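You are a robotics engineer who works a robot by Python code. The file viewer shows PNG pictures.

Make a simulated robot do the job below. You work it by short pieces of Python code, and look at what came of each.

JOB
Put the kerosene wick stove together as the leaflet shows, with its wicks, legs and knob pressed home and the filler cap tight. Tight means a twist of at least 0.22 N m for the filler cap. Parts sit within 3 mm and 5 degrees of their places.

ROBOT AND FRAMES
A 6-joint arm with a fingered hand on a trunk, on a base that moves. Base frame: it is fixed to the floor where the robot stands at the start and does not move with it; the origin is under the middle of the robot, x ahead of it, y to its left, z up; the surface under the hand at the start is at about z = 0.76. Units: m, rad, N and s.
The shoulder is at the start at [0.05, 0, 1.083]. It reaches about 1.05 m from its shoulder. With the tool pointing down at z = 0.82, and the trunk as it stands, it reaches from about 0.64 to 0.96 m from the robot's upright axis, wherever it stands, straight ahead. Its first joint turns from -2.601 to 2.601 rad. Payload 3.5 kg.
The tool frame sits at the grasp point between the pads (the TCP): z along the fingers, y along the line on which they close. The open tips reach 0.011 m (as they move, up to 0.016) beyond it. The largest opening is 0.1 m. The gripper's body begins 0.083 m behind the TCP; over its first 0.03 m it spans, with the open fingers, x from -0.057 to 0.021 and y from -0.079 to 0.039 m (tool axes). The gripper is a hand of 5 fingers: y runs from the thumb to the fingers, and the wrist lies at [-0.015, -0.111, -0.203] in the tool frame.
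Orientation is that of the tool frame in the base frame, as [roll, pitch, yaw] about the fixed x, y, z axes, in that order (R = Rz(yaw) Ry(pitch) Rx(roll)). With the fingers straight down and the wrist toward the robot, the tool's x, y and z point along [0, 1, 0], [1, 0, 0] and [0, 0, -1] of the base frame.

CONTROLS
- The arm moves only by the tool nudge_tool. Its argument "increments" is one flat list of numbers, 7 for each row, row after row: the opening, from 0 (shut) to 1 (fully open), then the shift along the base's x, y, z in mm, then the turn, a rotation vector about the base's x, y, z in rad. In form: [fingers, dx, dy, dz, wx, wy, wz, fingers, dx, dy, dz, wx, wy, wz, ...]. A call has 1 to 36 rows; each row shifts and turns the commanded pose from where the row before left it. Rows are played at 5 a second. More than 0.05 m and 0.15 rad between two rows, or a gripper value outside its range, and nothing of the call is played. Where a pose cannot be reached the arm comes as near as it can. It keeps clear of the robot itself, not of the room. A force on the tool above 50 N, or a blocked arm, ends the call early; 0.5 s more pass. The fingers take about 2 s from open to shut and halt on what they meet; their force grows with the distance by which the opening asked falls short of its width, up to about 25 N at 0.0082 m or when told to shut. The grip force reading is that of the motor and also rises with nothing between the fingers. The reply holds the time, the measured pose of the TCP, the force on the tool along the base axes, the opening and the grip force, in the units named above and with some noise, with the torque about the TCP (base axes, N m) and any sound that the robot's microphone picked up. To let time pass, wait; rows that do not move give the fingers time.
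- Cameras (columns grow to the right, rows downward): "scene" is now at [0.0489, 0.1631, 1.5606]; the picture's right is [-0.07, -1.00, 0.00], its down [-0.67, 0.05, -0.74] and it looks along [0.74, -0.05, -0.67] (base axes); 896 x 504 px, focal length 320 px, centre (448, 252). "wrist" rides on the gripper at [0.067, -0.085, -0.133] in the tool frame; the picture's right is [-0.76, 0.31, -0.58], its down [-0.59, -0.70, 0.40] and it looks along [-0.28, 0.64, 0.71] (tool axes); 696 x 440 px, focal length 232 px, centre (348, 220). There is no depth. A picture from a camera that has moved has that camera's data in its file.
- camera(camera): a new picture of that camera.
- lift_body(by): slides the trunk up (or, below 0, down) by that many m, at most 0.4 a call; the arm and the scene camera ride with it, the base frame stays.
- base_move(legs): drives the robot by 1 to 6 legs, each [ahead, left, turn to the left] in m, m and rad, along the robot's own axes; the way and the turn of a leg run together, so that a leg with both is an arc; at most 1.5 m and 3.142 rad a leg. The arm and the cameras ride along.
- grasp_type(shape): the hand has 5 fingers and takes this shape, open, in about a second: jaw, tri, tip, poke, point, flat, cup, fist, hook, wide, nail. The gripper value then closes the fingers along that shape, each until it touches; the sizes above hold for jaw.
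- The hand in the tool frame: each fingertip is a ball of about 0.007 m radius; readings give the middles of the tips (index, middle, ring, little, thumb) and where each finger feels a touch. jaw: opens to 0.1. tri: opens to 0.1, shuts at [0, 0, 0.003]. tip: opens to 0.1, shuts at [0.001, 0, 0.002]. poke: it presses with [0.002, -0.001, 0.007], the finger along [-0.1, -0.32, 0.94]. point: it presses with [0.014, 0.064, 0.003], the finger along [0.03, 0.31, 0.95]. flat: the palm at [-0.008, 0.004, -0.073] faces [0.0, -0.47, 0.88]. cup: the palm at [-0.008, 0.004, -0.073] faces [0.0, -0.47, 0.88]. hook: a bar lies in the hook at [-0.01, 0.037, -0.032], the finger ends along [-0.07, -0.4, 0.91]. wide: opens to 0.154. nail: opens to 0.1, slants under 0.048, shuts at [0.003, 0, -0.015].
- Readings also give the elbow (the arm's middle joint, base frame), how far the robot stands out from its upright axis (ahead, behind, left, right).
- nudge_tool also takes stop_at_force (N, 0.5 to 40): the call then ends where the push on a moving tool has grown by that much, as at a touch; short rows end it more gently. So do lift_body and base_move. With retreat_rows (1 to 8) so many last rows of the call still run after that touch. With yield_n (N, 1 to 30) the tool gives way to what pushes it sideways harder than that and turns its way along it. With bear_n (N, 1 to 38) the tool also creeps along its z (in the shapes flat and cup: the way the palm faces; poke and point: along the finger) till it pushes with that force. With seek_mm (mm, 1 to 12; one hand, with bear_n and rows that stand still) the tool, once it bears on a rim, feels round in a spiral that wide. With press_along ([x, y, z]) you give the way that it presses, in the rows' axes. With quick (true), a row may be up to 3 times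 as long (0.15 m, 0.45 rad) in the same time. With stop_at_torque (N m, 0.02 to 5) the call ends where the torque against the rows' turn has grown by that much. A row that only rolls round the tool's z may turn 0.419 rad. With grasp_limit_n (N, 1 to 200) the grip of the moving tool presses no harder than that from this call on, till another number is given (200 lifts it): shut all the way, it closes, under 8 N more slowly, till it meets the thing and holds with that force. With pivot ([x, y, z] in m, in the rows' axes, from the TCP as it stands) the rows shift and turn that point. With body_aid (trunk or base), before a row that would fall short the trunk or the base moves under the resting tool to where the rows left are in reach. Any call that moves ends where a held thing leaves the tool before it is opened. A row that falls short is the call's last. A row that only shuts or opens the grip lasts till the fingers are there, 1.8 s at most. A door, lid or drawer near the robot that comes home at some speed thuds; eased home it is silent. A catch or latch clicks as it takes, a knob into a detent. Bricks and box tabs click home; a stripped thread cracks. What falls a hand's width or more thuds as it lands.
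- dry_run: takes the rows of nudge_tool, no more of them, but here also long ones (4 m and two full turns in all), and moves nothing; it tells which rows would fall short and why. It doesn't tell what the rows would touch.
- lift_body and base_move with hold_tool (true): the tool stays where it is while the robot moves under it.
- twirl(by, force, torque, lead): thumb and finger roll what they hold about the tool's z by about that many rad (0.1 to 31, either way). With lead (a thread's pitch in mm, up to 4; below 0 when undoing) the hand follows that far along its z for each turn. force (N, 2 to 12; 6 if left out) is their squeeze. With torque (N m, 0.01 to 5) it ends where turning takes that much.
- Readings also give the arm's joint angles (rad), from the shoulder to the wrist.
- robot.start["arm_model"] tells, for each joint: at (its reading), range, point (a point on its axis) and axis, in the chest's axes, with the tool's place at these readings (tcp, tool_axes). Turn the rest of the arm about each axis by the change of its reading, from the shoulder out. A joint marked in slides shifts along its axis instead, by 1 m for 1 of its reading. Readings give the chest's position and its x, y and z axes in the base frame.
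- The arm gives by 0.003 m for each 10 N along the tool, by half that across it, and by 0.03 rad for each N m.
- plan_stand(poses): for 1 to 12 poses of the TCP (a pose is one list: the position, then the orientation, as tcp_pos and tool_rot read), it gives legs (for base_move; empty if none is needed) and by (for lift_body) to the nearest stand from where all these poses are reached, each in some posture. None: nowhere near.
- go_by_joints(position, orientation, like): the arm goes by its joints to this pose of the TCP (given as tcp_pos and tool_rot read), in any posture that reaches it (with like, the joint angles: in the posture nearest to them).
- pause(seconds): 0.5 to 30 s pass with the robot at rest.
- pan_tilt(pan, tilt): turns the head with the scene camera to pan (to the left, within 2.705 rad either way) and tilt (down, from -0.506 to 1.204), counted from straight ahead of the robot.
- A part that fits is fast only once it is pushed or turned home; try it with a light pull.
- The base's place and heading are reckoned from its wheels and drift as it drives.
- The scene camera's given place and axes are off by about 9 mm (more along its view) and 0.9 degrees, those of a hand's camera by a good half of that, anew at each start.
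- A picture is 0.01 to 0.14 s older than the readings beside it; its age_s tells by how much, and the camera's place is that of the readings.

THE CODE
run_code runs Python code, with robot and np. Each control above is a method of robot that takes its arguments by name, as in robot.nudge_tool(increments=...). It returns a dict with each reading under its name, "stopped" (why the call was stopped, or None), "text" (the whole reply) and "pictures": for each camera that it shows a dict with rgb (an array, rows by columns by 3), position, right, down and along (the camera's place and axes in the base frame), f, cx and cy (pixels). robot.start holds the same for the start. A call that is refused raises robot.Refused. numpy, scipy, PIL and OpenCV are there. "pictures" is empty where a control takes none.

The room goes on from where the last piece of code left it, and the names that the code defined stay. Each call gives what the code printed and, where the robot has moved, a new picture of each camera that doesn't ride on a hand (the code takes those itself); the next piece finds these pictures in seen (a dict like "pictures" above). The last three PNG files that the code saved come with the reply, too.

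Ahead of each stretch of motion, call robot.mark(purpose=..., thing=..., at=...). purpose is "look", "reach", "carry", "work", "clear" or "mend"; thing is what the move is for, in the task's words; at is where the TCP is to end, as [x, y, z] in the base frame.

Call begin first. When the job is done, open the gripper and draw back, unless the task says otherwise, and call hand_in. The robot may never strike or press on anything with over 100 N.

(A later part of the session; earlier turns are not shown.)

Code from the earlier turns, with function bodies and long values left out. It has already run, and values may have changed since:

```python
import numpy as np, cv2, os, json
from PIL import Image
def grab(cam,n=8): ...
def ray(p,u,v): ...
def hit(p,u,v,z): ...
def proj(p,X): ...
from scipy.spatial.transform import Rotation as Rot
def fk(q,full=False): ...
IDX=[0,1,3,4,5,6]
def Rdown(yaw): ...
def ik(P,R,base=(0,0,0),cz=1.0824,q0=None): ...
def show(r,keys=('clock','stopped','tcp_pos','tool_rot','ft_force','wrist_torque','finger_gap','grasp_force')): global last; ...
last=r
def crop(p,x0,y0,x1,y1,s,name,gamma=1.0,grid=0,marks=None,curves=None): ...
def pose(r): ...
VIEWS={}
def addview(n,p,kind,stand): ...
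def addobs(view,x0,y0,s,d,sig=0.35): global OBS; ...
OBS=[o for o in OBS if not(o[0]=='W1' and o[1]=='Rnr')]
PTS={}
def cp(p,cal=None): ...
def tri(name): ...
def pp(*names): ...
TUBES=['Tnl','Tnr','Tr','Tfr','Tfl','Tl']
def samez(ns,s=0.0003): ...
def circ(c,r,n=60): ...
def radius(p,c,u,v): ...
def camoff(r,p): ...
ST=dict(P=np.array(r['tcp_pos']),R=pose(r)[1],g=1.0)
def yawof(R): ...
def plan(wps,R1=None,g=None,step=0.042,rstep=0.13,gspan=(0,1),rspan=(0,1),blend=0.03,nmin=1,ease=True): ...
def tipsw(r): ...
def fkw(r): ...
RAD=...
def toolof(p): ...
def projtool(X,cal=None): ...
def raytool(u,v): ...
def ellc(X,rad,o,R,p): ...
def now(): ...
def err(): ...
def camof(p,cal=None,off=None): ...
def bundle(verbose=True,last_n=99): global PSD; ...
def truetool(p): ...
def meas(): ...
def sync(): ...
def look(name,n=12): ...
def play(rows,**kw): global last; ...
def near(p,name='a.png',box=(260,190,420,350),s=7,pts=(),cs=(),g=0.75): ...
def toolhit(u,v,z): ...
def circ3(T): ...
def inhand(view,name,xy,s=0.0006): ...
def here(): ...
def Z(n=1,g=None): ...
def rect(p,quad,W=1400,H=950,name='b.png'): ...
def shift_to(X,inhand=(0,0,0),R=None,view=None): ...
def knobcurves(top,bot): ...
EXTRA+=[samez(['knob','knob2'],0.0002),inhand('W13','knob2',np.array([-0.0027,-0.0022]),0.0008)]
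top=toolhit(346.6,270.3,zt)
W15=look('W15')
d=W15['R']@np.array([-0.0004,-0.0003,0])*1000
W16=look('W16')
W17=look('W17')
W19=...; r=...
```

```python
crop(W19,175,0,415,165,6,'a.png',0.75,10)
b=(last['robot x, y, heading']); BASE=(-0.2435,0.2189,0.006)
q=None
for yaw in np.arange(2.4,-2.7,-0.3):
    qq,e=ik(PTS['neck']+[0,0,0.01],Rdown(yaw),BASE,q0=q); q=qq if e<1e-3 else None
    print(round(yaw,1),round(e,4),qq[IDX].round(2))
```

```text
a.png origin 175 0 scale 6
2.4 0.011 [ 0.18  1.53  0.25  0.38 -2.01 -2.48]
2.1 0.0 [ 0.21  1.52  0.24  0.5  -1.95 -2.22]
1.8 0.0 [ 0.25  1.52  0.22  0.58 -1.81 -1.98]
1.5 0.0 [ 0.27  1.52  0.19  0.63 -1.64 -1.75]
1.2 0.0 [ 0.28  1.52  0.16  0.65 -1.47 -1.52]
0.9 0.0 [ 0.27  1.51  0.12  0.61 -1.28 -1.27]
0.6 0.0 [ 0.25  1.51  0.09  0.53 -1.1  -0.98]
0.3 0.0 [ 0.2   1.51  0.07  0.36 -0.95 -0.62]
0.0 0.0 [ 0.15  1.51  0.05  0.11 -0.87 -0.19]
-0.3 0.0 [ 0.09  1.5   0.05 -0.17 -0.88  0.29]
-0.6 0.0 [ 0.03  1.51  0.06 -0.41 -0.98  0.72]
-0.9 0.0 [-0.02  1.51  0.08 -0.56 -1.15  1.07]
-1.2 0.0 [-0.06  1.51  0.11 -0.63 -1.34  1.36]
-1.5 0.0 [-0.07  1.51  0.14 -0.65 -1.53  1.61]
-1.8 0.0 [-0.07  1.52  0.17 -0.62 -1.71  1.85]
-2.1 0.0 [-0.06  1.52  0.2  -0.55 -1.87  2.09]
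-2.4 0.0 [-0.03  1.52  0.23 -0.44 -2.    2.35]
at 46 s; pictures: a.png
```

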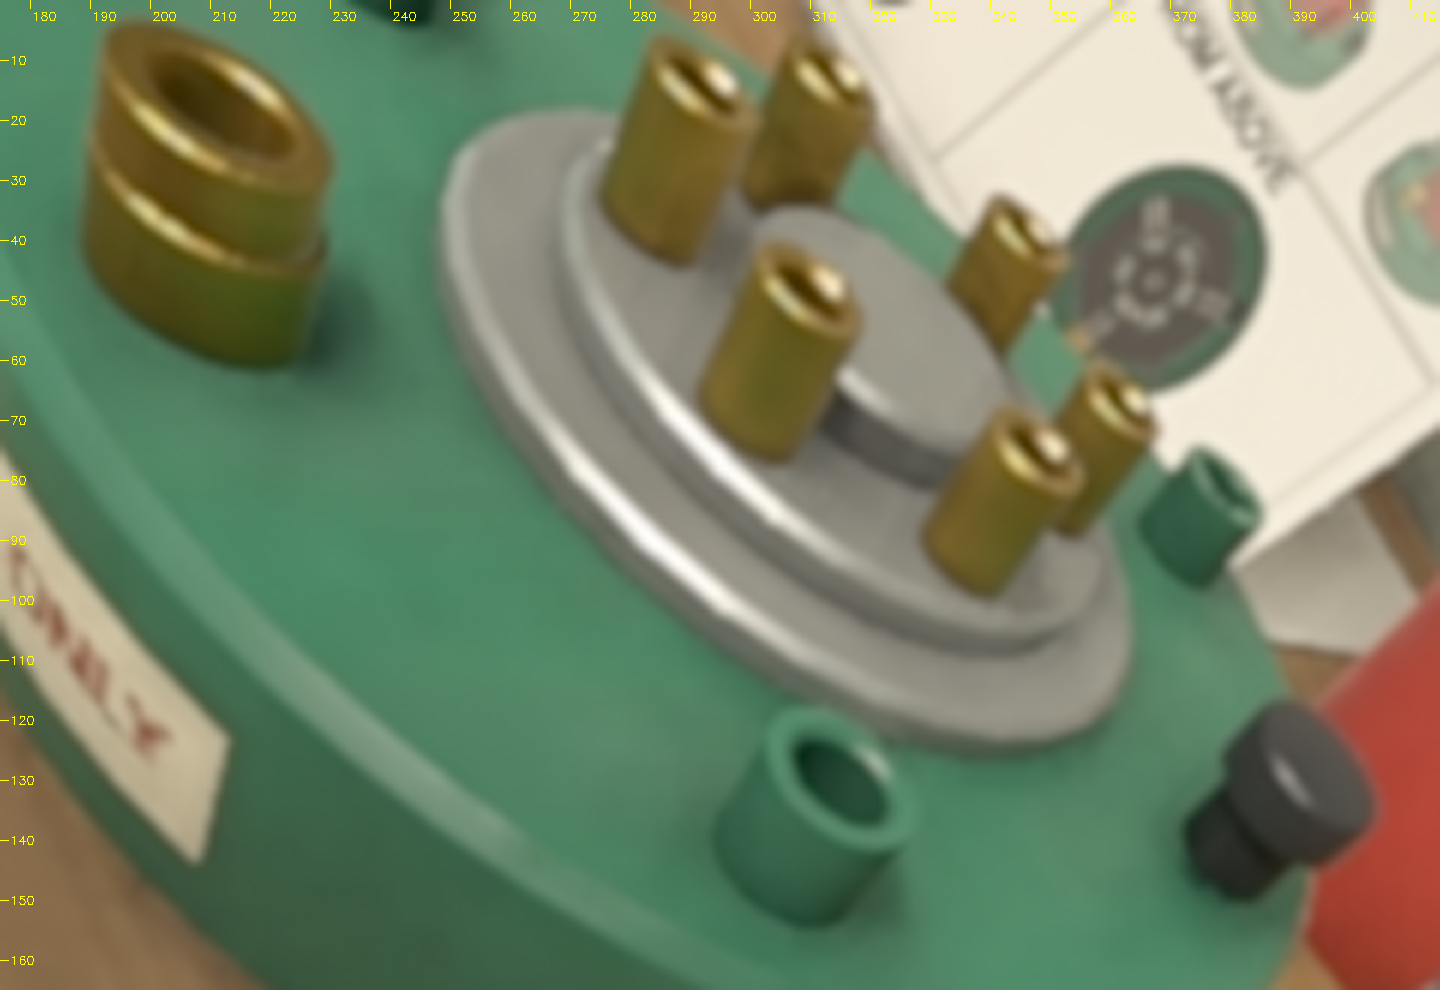

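```python
addobs('W19',175,0,6,dict(strtop=(219,105),Tnl=(703,83),Tl=(829,77),Tnr=(809,290),Tfl=(1030,235),Tr=(1040,453),Tfr=(1120,403),Sr=(841,779),Sf=(1226,487)),0.45)
addobs('W19',260,220,9,dict(cap=(488,523)),0.45); RAD['cap']=.0192
addobs('W19',0,0,2,dict(red=(921,222)),0.8)
bundle(last_n=1); pp('cap','neck','strtop','spin','Sr',*TUBES)
sync(); Rg=Rdown(0.55); tgt=shift_to(PTS['cap'],(-0.001,-0.0005,-0.0045),Rg,W19)
r=play(plan([tgt+[0,0,0.025],tgt],Rg,g=0.58,step=0.02))
W20=look('W20'); near(W20,pts=['cap'],cs=[('cap',.0192)],g=0.6); T,R=W20['P'],W20['R']; print(R.T@(PTS['cap']-T)*1000)
```

```text
wrist [ 2.8  2.5  4.5  7.6 -5.3 -5.7] sd [0.8 0.7 1.3 2.1 1.8 1.7]
scene [  5.3  -0.1   2.8   0.7   9.2 -12.5] stand {0: [-1.2, 4.7, 2.0], 1: [0.0, 0.0, 0.0]}
W19 rms 0.30 off [ 0.6  0.   0.7  1.1 -1.7 -0.6] []
cap [458.9 -35.5 785.7] +- [0.8 0.7 1.5]
neck [446.1 158.2 834.9] +- [0.8 0.7 1.5]
strtop [446.2 159.5 844.1] +- [0.9 0.9 1.4]
spin [589.2  60.8 837.7] +- [1.  0.7 1.5]
Sr [489.3  68.1 839.1] +- [0.8 0.7 1.4]
Tnl [514.  172.6 859. ] +- [0.9 0.7 1.4]
Tnr [510.9 134.  858.9] +- [0.8 0.7 1.4]
Tr [542.7 112.3 859.1] +- [0.8 0.7 1.4]
Tfr [577.6 129.  858.9] +- [0.9 0.7 1.4]
Tfl [580.8 167.4 858.9] +- [0.9 0.8 1.4]
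Tl [548.7 189.3 858.9] +- [0.9 0.8 1.4]
t=46.9 n=4 P [457.5 -33.3 781.5] yaw 0.550 err [-0.5  1.2  1.1] [ 1.  2. -0.] F [-1.0, -0.4, 0.1] T [-0.02, -0.03, 0.01] gap 0.0586 grip 0.0 
a.png origin 260 190 scale 7
[-2.65209177  0.02038327 -4.23200736]
at 47 s; pictures: scene, a.png
```

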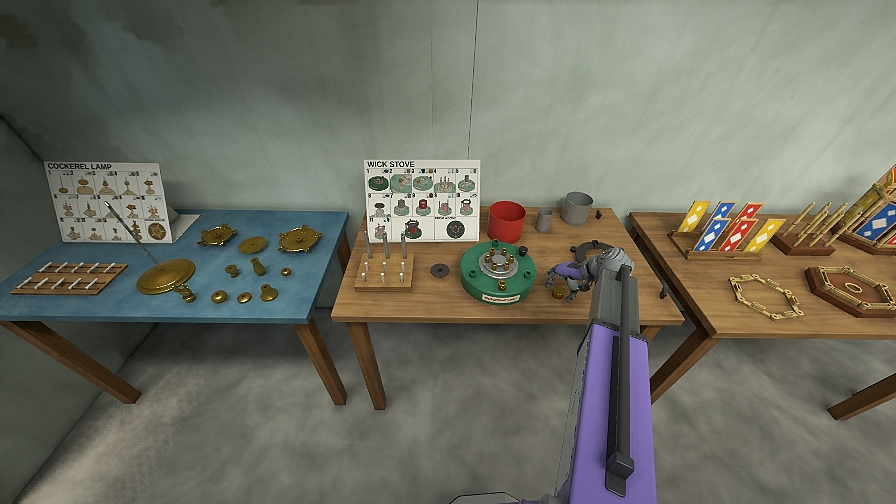

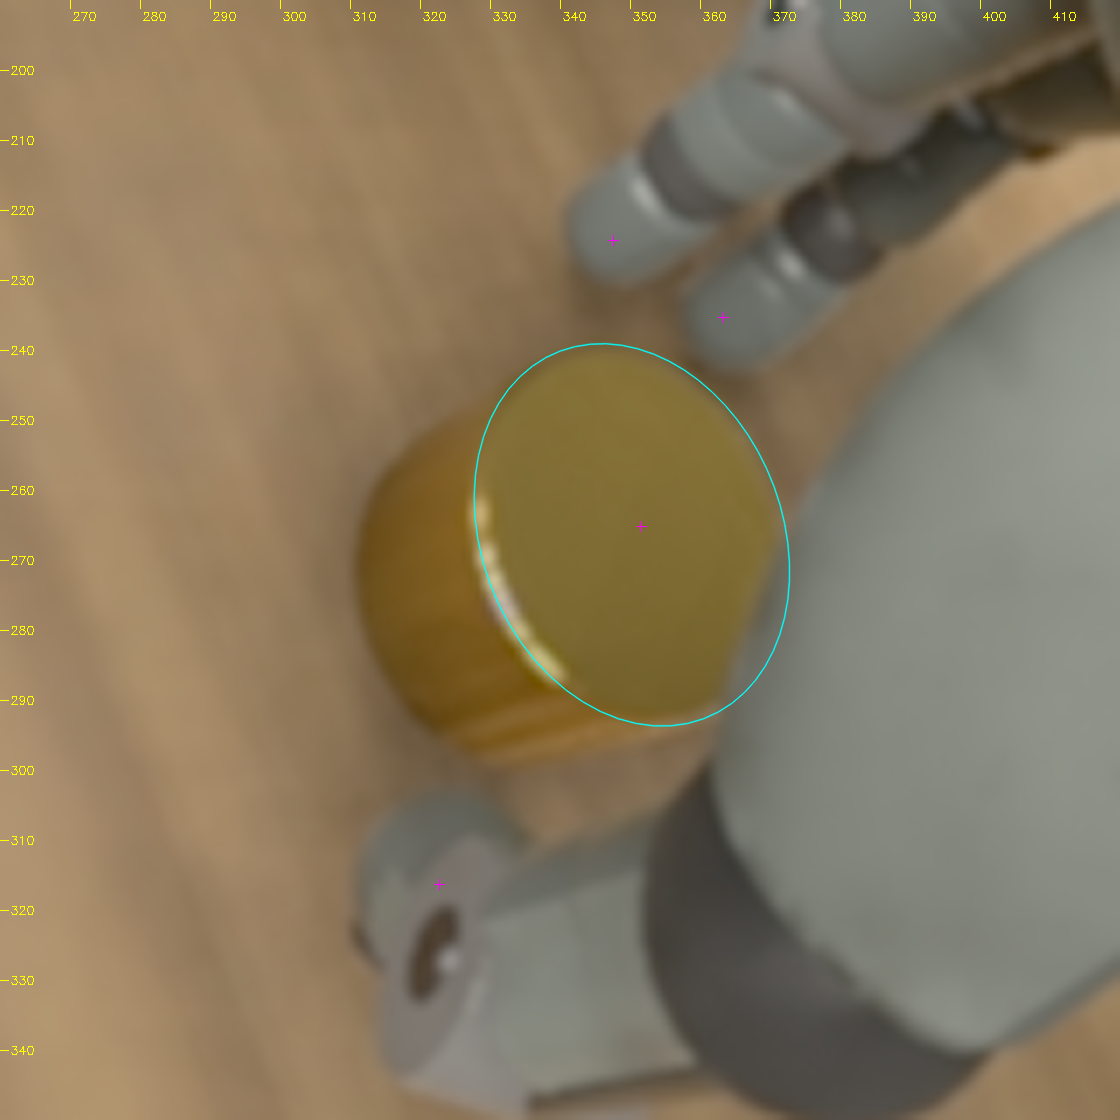

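```python
d=ST['R']@np.array([-0.0017,0,0])*1000
r=play([[0.5,*d,0,0,0]]+Z(1,0),grasp_limit_n=20); print(circ3(r['touch']), circ3(np.array(r['fingertips'])[[0,1,4]]))
W21=look('W21'); a=crop(W21,300,225,385,310,8,'a.png',0.6,10)
assert all(r['touch'][i] is not None for i in(0,1,4))
robot.mark(purpose='carry',thing='filler cap onto the filler neck',at=[0.446,0.158,0.85])
sync(); P0=ST['P'].copy(); tgt=PTS['neck']+[0,0,0.043]
rows=plan([P0+[0,0,0.095],[tgt[0],tgt[1]-0.03,0.89],tgt],Rdown(1.85),blend=0.05,rspan=(0.12,0.95),rstep=0.14)
print(robot.dry_run(increments=[float(x) for row in rows for x in row])['text'])
r=play(rows); print(r['fingertips'],circ3(r['touch']), circ3(np.array(r['fingertips'])[[0,1,4]]))
W22=look('W22'); near(W22,'b.png',box=(280,220,385,320),s=10,pts=['neck'],cs=[('neck',.0135)],g=0.55)
crop(W22,0,0,696,440,2,'c.png',0.8,50,marks=[proj(cp(W22),PTS[k]) for k in PTS if (PTS[k]-W22['position'])@W22['along']>0.02]);
```

```text
t=48.8 n=2 P [457.4 -34.  782.3] yaw 0.550 err [-1.5  2.   2. ] [ 1.  2. -0.] F [0.1, 0.1, -0.2] T [-0.01, 0.01, 0.0] gap 0.0313 grip 20.1 
     touch : [[0.0072, 0.015, 0.0024], [-0.0075, 0.0176, 0.003], None, None, [-0.0004, -0.0199, 0.0016]]
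(array([-0.00321167, -0.00101021]), np.float64(0.01909789708382929)) (array([-0.00170083, -0.00124287]), np.float64(0.02325158112615138))
a.png origin 300 225 scale 8
every row is in reach
fingertips at the last pose, as now bent (base frame): [[0.433, 0.172, 0.873], [0.45, 0.179, 0.873], [0.474, 0.146, 0.921], [0.483, 0.15, 0.928], [0.453, 0.132, 0.875]]
t=51.8 n=13 P [449.1 155.2 876.2] yaw 1.849 err [ 3.  -3.  -1.7] [-1. -2. -1.] F [-0.7, 0.3, -0.4] T [-0.02, 0.02, 0.0] gap 0.0277 grip 19.9 
     touch : [[0.0066, 0.015, 0.0039], [-0.0094, 0.017, 0.0033], None, None, [-0.0002, -0.0187, 0.0017]]
[[0.0089, 0.018, 0.0043], [-0.0101, 0.0215, 0.0032], [-0.0223, -0.0205, -0.0548], [-0.0321, -0.017, -0.0621], [0.0, -0.0241, 0.0016]] (array([-0.00346319, -0.0005055 ]), np.float64(0.018484811296048852)) (array([-0.00445329, -0.00116783]), np.float64(0.0233605658523612))
b.png origin 280 220 scale 10
c.png origin 0 0 scale 2
at 52 s; pictures: scene, a.png, b.png, c.png
```

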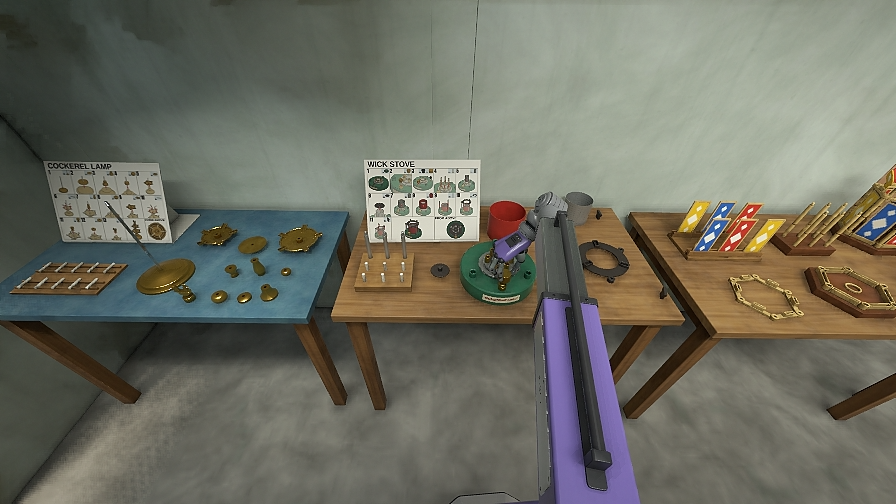

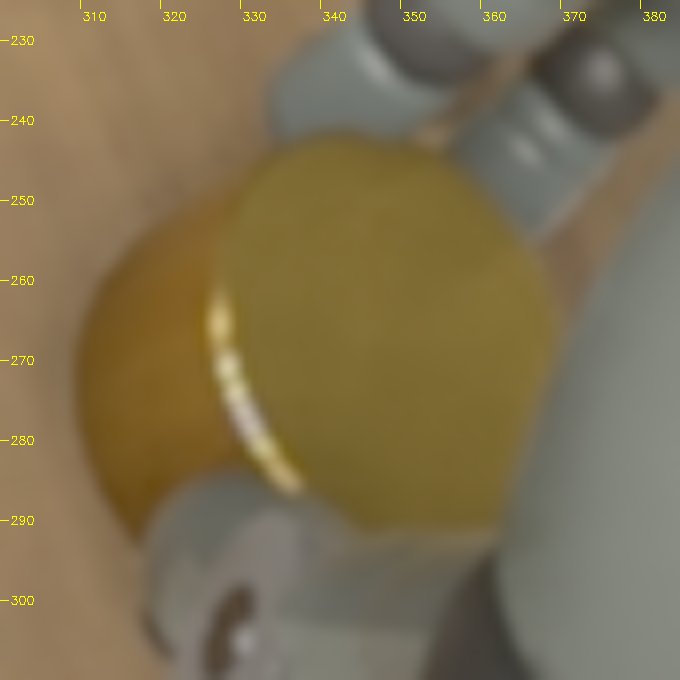

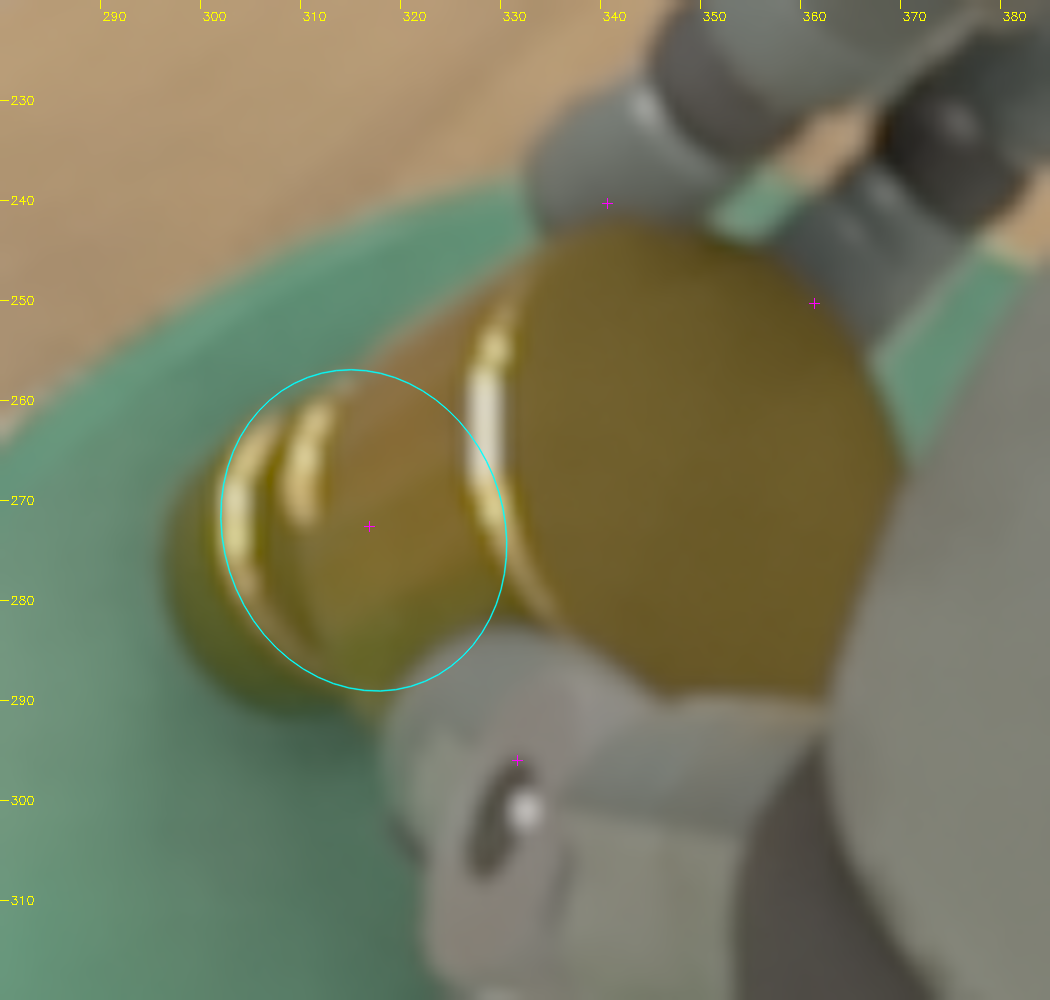

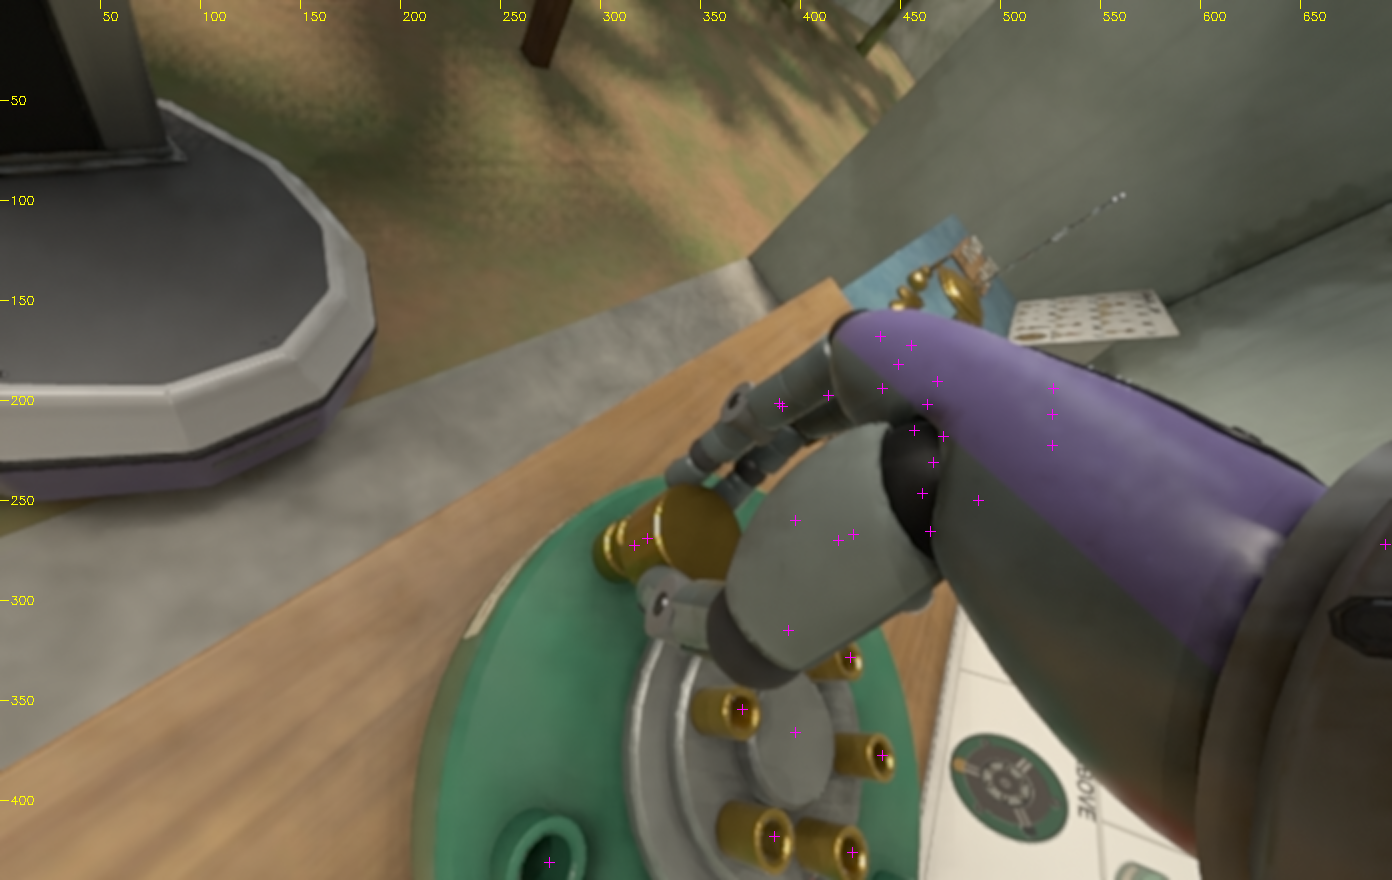

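```python
crop(W22,235,315,460,440,6,'a.png',0.8,10)
def capcurves(top): return [projtool(circ(top,.0188)),projtool(circ(top+[0,0,.022],.0192))]
top=toolhit(349.0,268.3,-0.0033); print(top*1000)
a=crop(W21,300,230,385,305,8,'t.png',0.5,10,curves=capcurves(top)); b=crop(W22,300,230,385,305,8,'t.png',0.5,10,curves=capcurves(top)); os.remove('t.png'); Image.fromarray(np.hstack([a,b])).save('b.png')
```

```text
a.png origin 235 315 scale 6
[-2.16128826 -2.70884018 -3.3       ]
t.png origin 300 230 scale 8
t.png origin 300 230 scale 8
at 52 s; pictures: a.png, b.png
```

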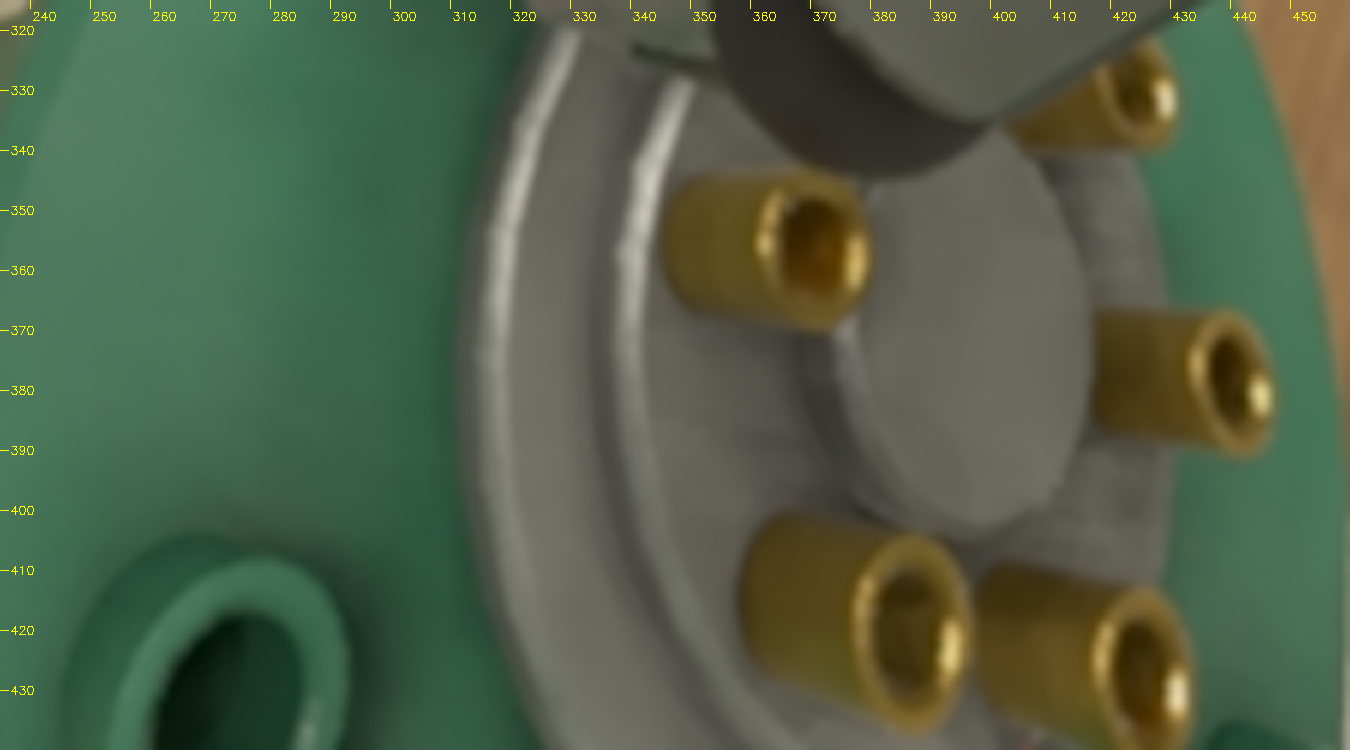

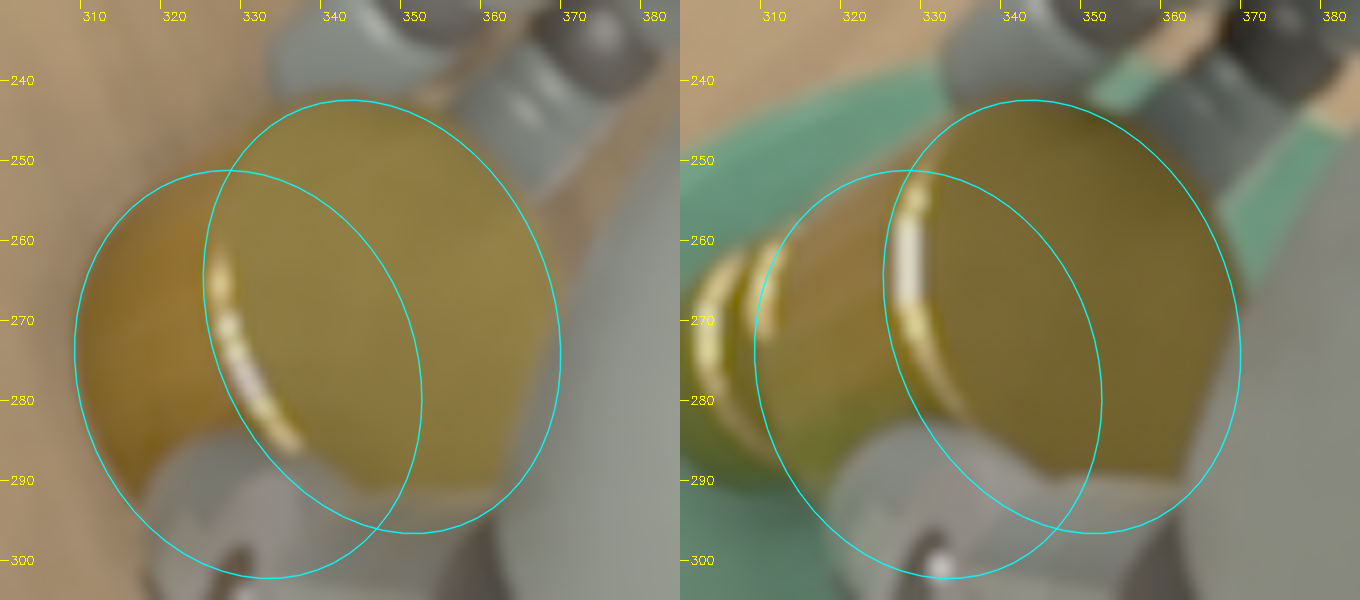

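```python
addobs('W22',235,315,6,dict(Tnr=(814,249),Tnl=(1140,95),Tr=(911,632),Tfl=(1233,384),Tfr=(1143,678)),0.5)
OBS=[o for o in OBS if o[0]!='W22']
q=cp(W22); cl={'a':(814,249),'b':(1140,95),'c':(911,632),'d':(1233,384),'e':(1143,678)}
def nearest(view,uv,names):
    q=cp(VIEWS[view]); return min(names,key=lambda k:np.linalg.norm(proj(q,PTS[k])-uv))
addobs('W22',235,315,6,{nearest('W22',np.array([235,315])+np.array(v)/6,TUBES):v for v in cl.values()},0.5)
addobs('W20',260,190,7,dict(cap=(629,536)),0.5)
addobs('W21',0,0,1,dict(cap2=(348.0,268.9)),0.6); PTS['cap2']=PTS['cap'].copy(); RAD['cap2']=.019
EXTRA+=[samez(['cap','cap2'],0.0002),inhand('W21','cap2',np.array([-0.0026,-0.0011]),0.0009)]
bundle(last_n=3); pp('cap','neck','strtop','Sr',*TUBES)
zt=(W21['R'].T@(PTS['cap2']-truetool(W21)[0]))[2]; top=toolhit(349.4,268.0,zt); print('top in hand',top*1000)
NECK=PTS['neck'].copy(); NECK[:2]=0.6*PTS['neck'][:2]+0.4*PTS['strtop'][:2]
sync(); tgt=shift_to(NECK,top+[0,0,.022],view=W22); print((tgt-ST['P'])*1000)
r=play(plan([tgt+[0,0,0.013],tgt-[0,0,0.012]],step=0.005,blend=0.004,ease=False),stop_at_force=4)
W23=look('W23'); near(W23,'a.png',box=(280,220,385,320),s=10,pts=['neck'],cs=[('neck',.0135)],g=0.55)
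print('neck from cap bottom',(W23['R'].T@(NECK-W23['P'])-top-[0,0,.022])*1000)
```

```text
wrist [ 2.8  2.3  5.1  7.2 -5.3 -5.5] sd [0.7 0.6 1.  2.  1.8 1.6]
scene [  5.2  -0.2   3.4   0.5   9.4 -12.3] stand {0: [-1.2, 4.6, 1.9], 1: [0.0, 0.0, 0.0]}
W22 rms 0.26 off [-0.3  0.1  0.4  0.1 -0.   0.4] []
W20 rms 0.04 off [ 0.1 -0.2  0.1 -0.1 -0.1 -0.1] []
W21 rms 0.06 off [ 0.2  0.   0.1  0.  -0.2  0. ] []
cap [459.3 -35.6 785.2] +- [0.5 0.5 1.3]
neck [446.6 158.1 834.5] +- [0.6 0.6 1.3]
strtop [446.6 159.3 843.7] +- [0.6 0.8 1.3]
Sr [489.7  68.1 838.6] +- [0.5 0.5 1.3]
Tnl [514.5 172.4 858.5] +- [0.6 0.5 1.2]
Tnr [511.4 133.8 858.4] +- [0.5 0.5 1.2]
Tr [543.2 112.2 858.6] +- [0.5 0.5 1.2]
Tfr [578.1 128.9 858.5] +- [0.6 0.5 1.2]
Tfl [581.3 167.3 858.4] +- [0.6 0.6 1.3]
Tl [549.3 189.1 858.4] +- [0.6 0.6 1.3]
top in hand [-2.55871485 -1.75392398 -2.72779134]
[ -5.1155084    4.21015668 -22.84153147]
t=53.8 n=8 P [443.1 160.1 854.8] yaw 1.846 err [-0.9  0.7 13.4] [ 2. -2. -3.] F [0.5, -0.8, 0.8] T [0.0, 0.0, -0.02] gap 0.0288 grip 20.4 STOP stopped in row 7: the force on the tool changed by as much as was asked; the commanded pose now lies on the row's line, as far along as the tool got
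     touch : [[0.0058, 0.0152, 0.0037], [-0.0089, 0.0167, 0.0028], None, None, [-0.0014, -0.0204, 0.0017]]
     stopped in row 7 : the force on the tool changed by as much as was asked; the commanded pose now lies on the row's line, as far along as the tool got
a.png origin 280 220 scale 10
neck from cap bottom [-0.34638178 -0.64465846  1.06786134]
at 54 s; pictures: scene, a.png
```

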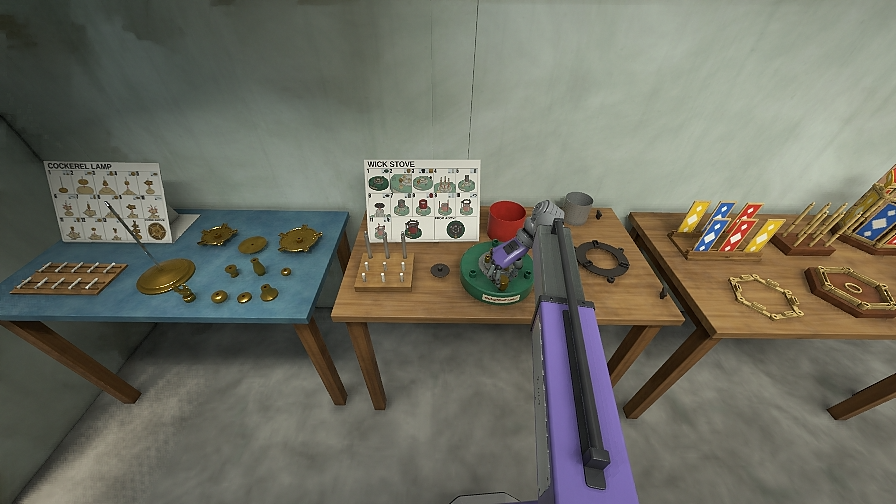

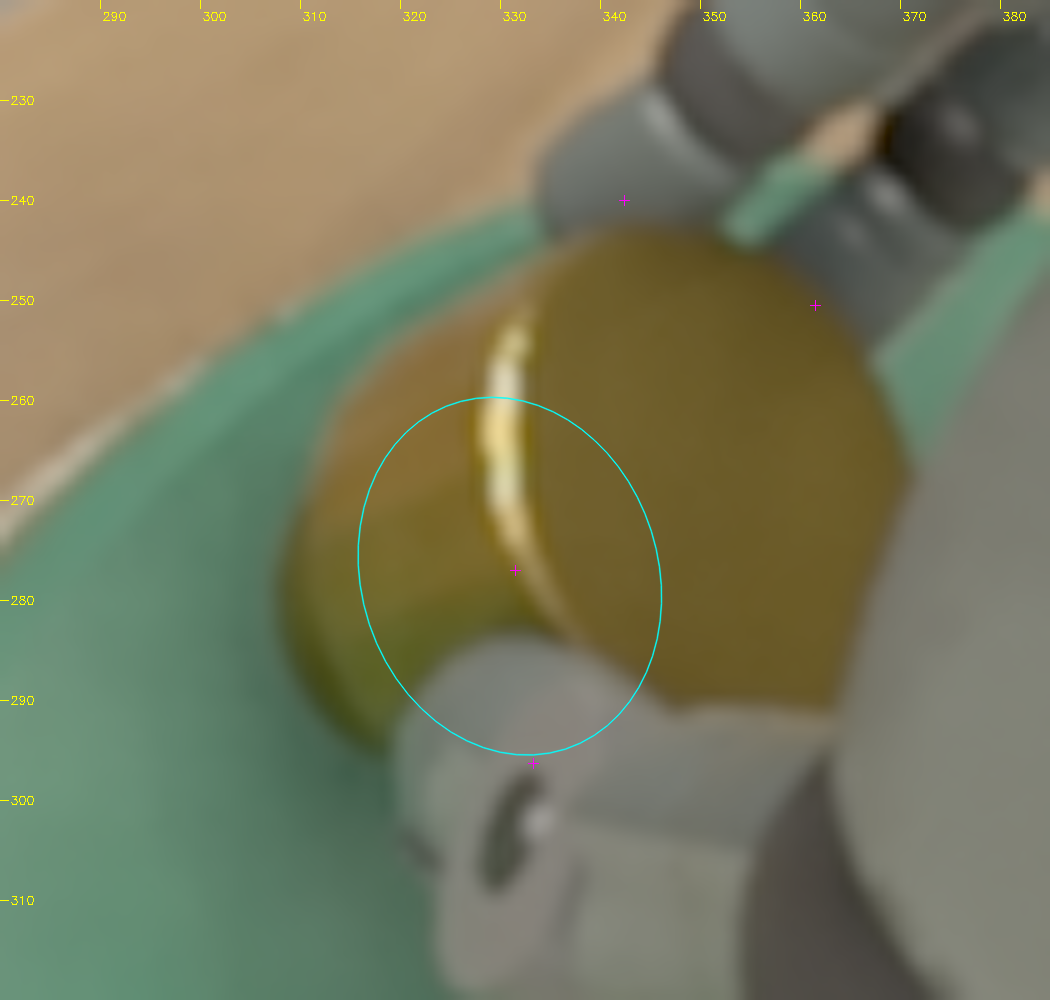

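```python
robot.mark(purpose='work',thing='screw the filler cap tight',at=[0.446,0.158,0.845])
r=play(Z(6),bear_n=8,seek_mm=2); print(r['text'])
W24=look('W24'); near(W24,'a.png',box=(280,220,385,320),s=10,pts=['neck'],cs=[('neck',.0135)],g=0.55)
print('neck from cap bottom',(W24['R'].T@(NECK-W24['P'])-top-[0,0,.022])*1000)
```

```text
t=57.2 n=6 P [441.7 158.9 846.3] yaw 1.848 err [-1.4 -1.2 -8.5] [17.  4.  1.] F [-1.1, 0.1, 4.0] T [-0.03, 0.0, 0.07] gap 0.0289 grip 19.8 STOP stopped in row 6: it sank and bears again, or is held from two sides; the commanded pose is now the measured one
     mean force : [-0.41, 0.04, 3.58]
     touch : [[0.0054, 0.0143, 0.0027], [-0.0087, 0.0161, 0.0025], None, None, [0.0003, -0.0198, 0.0023]]
     the tool went since the first touch : [-0.0008, -0.0016, -0.0081]
     stopped in row 6 : it sank and bears again, or is held from two sides; the commanded pose is now the measured one
clock: 57.2
tcp_pos: [0.4408, 0.1589, 0.846]
tool_rot: [3.125, 0.004, -2.864]
ft_force: [-1.1, 0.1, 4.0]
mean force: [-0.41, 0.04, 3.58]
wrist_torque: [-0.03, 0.0, 0.07]
finger_gap: 0.0289
grasp_force: 19.8
shape: tri
fingertips: [[0.0083, 0.0183, 0.003], [-0.0099, 0.0197, 0.0038], [-0.0228, -0.0188, -0.0547], [-0.032, -0.0175, -0.0625], [0.0008, -0.0249, 0.0024]]
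touch: [[0.0054, 0.0143, 0.0027], [-0.0087, 0.0161, 0.0025], -, -, [0.0003, -0.0198, 0.0023]]
joint angles: [0.246, 1.522, 0.0, 0.22, 0.588, -1.836, -2.023]
elbow: [0.3891, 0.0748, 1.0548]
joints allow a turn about the tool's z of: [4.189, -0.349]
the tool went since the first touch: [-0.0008, -0.0016, -0.0081]
trunk travel left (down, up): [-0.578, 0.132]
robot x, y, heading: [-0.2441, 0.2173, 0.007]
stands out: [0.778, 0.349, 0.315, 0.315]
chest position: [-0.2407, 0.2174, 1.0834]
chest axes: [[1.0, 0.006, -0.0005], [-0.006, 1.0, -0.0003], [0.0005, 0.0003, 1.0]]
head pan, tilt: [-0.073, 0.737]
stopped in row 6: it sank and bears again, or is held from two sides; the commanded pose is now the measured one
a.png origin 280 220 scale 10
neck from cap bottom [-2.07142273 -0.07397595 -7.44090656]
at 57 s; pictures: scene, a.png
```

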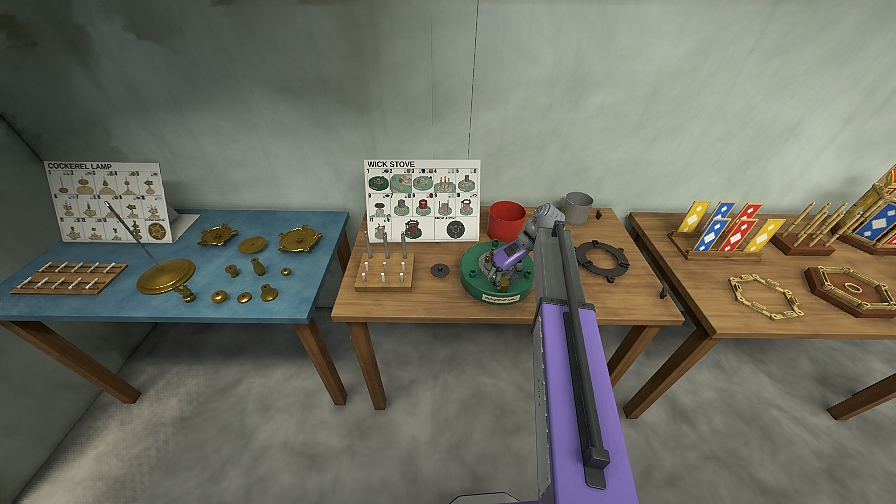

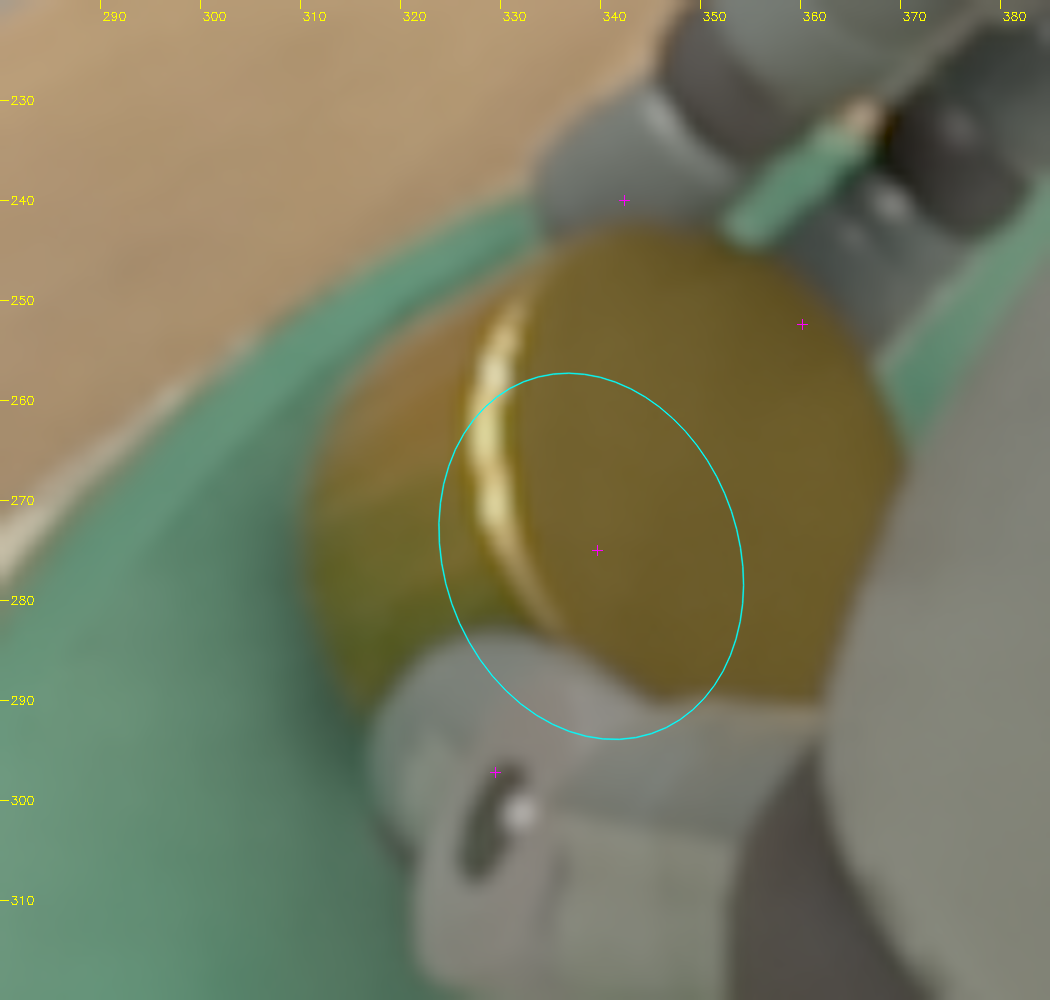

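```python
sync(); R=ST['R']; piv=R@np.array([-0.003,-0.0016,0.008])
lev=Rot.from_matrix(Rdown(yawof(R))@R.T).as_rotvec()
rows=[[0,0,0,0,lev[0]/2,lev[1]/2,-0.07],[0,0,0,0,lev[0]/2,lev[1]/2,-0.12]]+[[0,0,0,0,0,0,-0.145]]*25+[[0,0,0,0,0,0,-0.08]]
r=play(rows,pivot=[float(x) for x in piv],bear_n=4,stop_at_torque=0.15)
W25=look('W25'); near(W25,'a.png',box=(280,220,385,320),s=8,pts=['neck'],cs=[('neck',.0135)],g=0.55)
crop(W25,0,0,696,440,2,'c.png',0.8,50,marks=[proj(cp(W25),PTS[k]) for k in PTS if (PTS[k]-W25['position'])@W25['along']>0.02]);
print('neck from cap bottom',(W25['R'].T@(NECK-W25['P'])-top-[0,0,.022])*1000)
```

```text
t=63.2 n=28 P [448.7 154.2 845.1] yaw -2.049 err [ 7.  -4.7 -1.3] [-5. -3. -2.] F [-0.8, 0.0, 3.1] T [0.01, 0.0, 0.05] gap 0.0283 grip 20.0 
     touch : [[0.0058, 0.0144, 0.0025], [-0.0088, 0.0159, 0.0036], None, None, [0.0006, -0.0208, 0.0024]]
a.png origin 280 220 scale 8
c.png origin 0 0 scale 2
neck from cap bottom [-1.3558243  -1.22481666 -8.7158179 ]
at 63 s; pictures: scene, a.png, c.png
```

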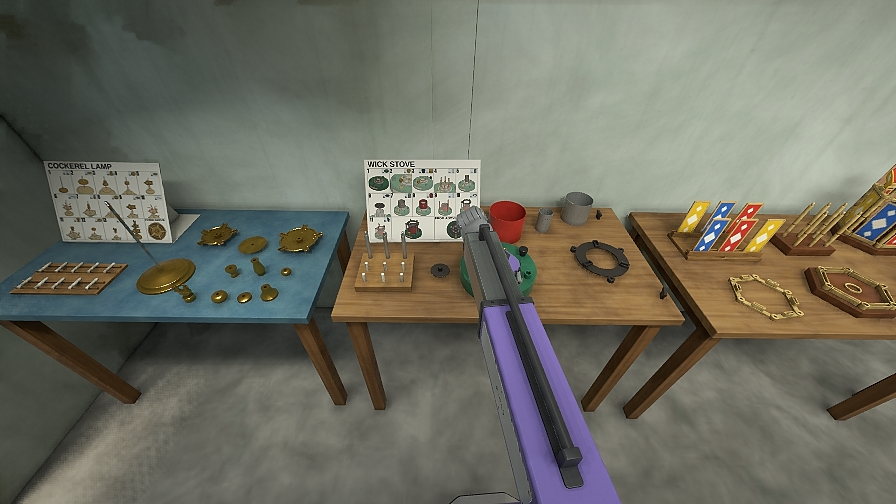

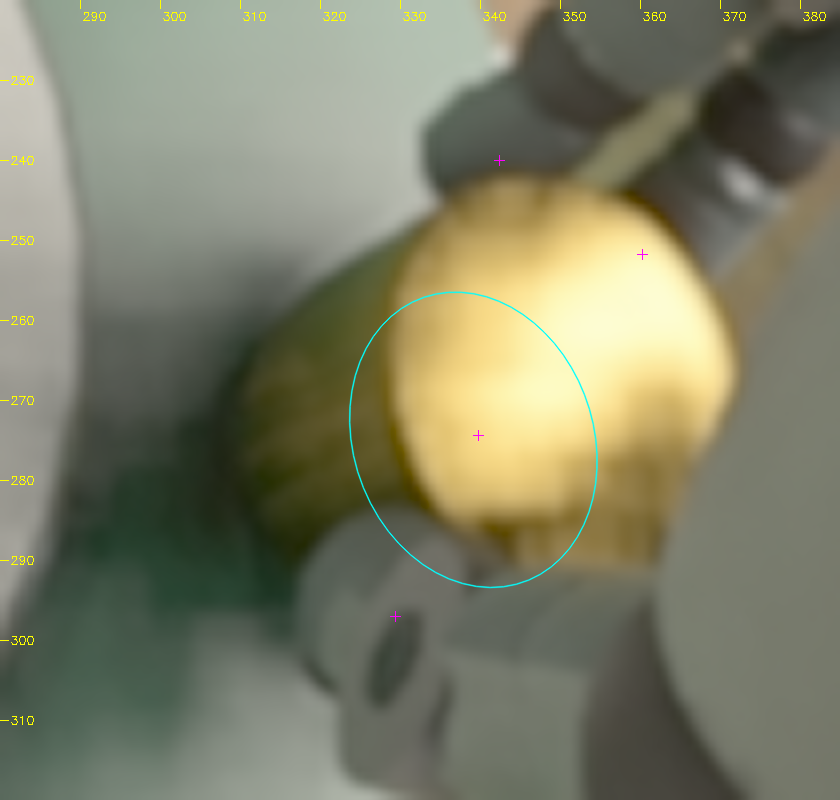

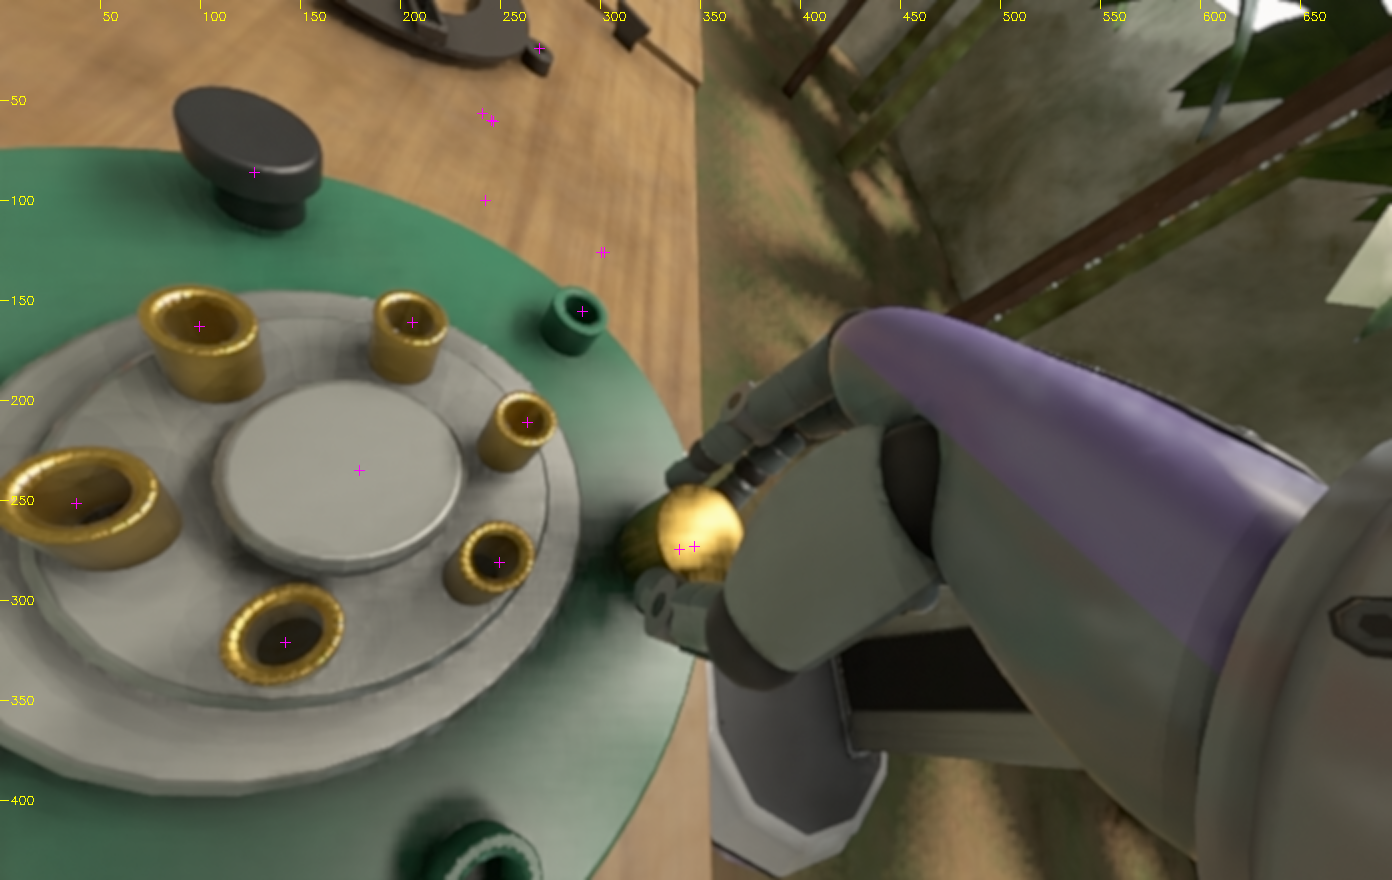

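```python
sync(); P0=ST['P'].copy(); d=(NECK-P0)*1000
rows=Z(1,0.56)+[[0.56,d[0]*0.6,d[1]*0.6,-0.5,0,0,0.14]]+[[0.56,0,0,0,0,0,a] for a in [0.3,0.41,0.41,0.41,0.41,0.41,0.41,0.36,0.2]]
r=play(rows)
W26=look('W26'); a=near(W26,'a.png',box=(280,220,385,320),s=8,pts=['neck'],cs=[('neck',.0135)],g=0.55)
c=W26['R'].T@(NECK-W26['P']); print('neck in tool',c*1000, 'cap top by picture')
```

```text
t=66.9 n=11 P [444.8 156.9 843.8] yaw 1.412 err [-2.6  0.  -0.8] [-2. -7.  1.] F [0.5, 1.0, -0.5] T [0.01, 0.01, 0.01] gap 0.0568 grip 0.1 
a.png origin 280 220 scale 8
neck in tool [-1.43943669  1.97597376  9.31580923] cap top by picture
at 67 s; pictures: scene, a.png
```

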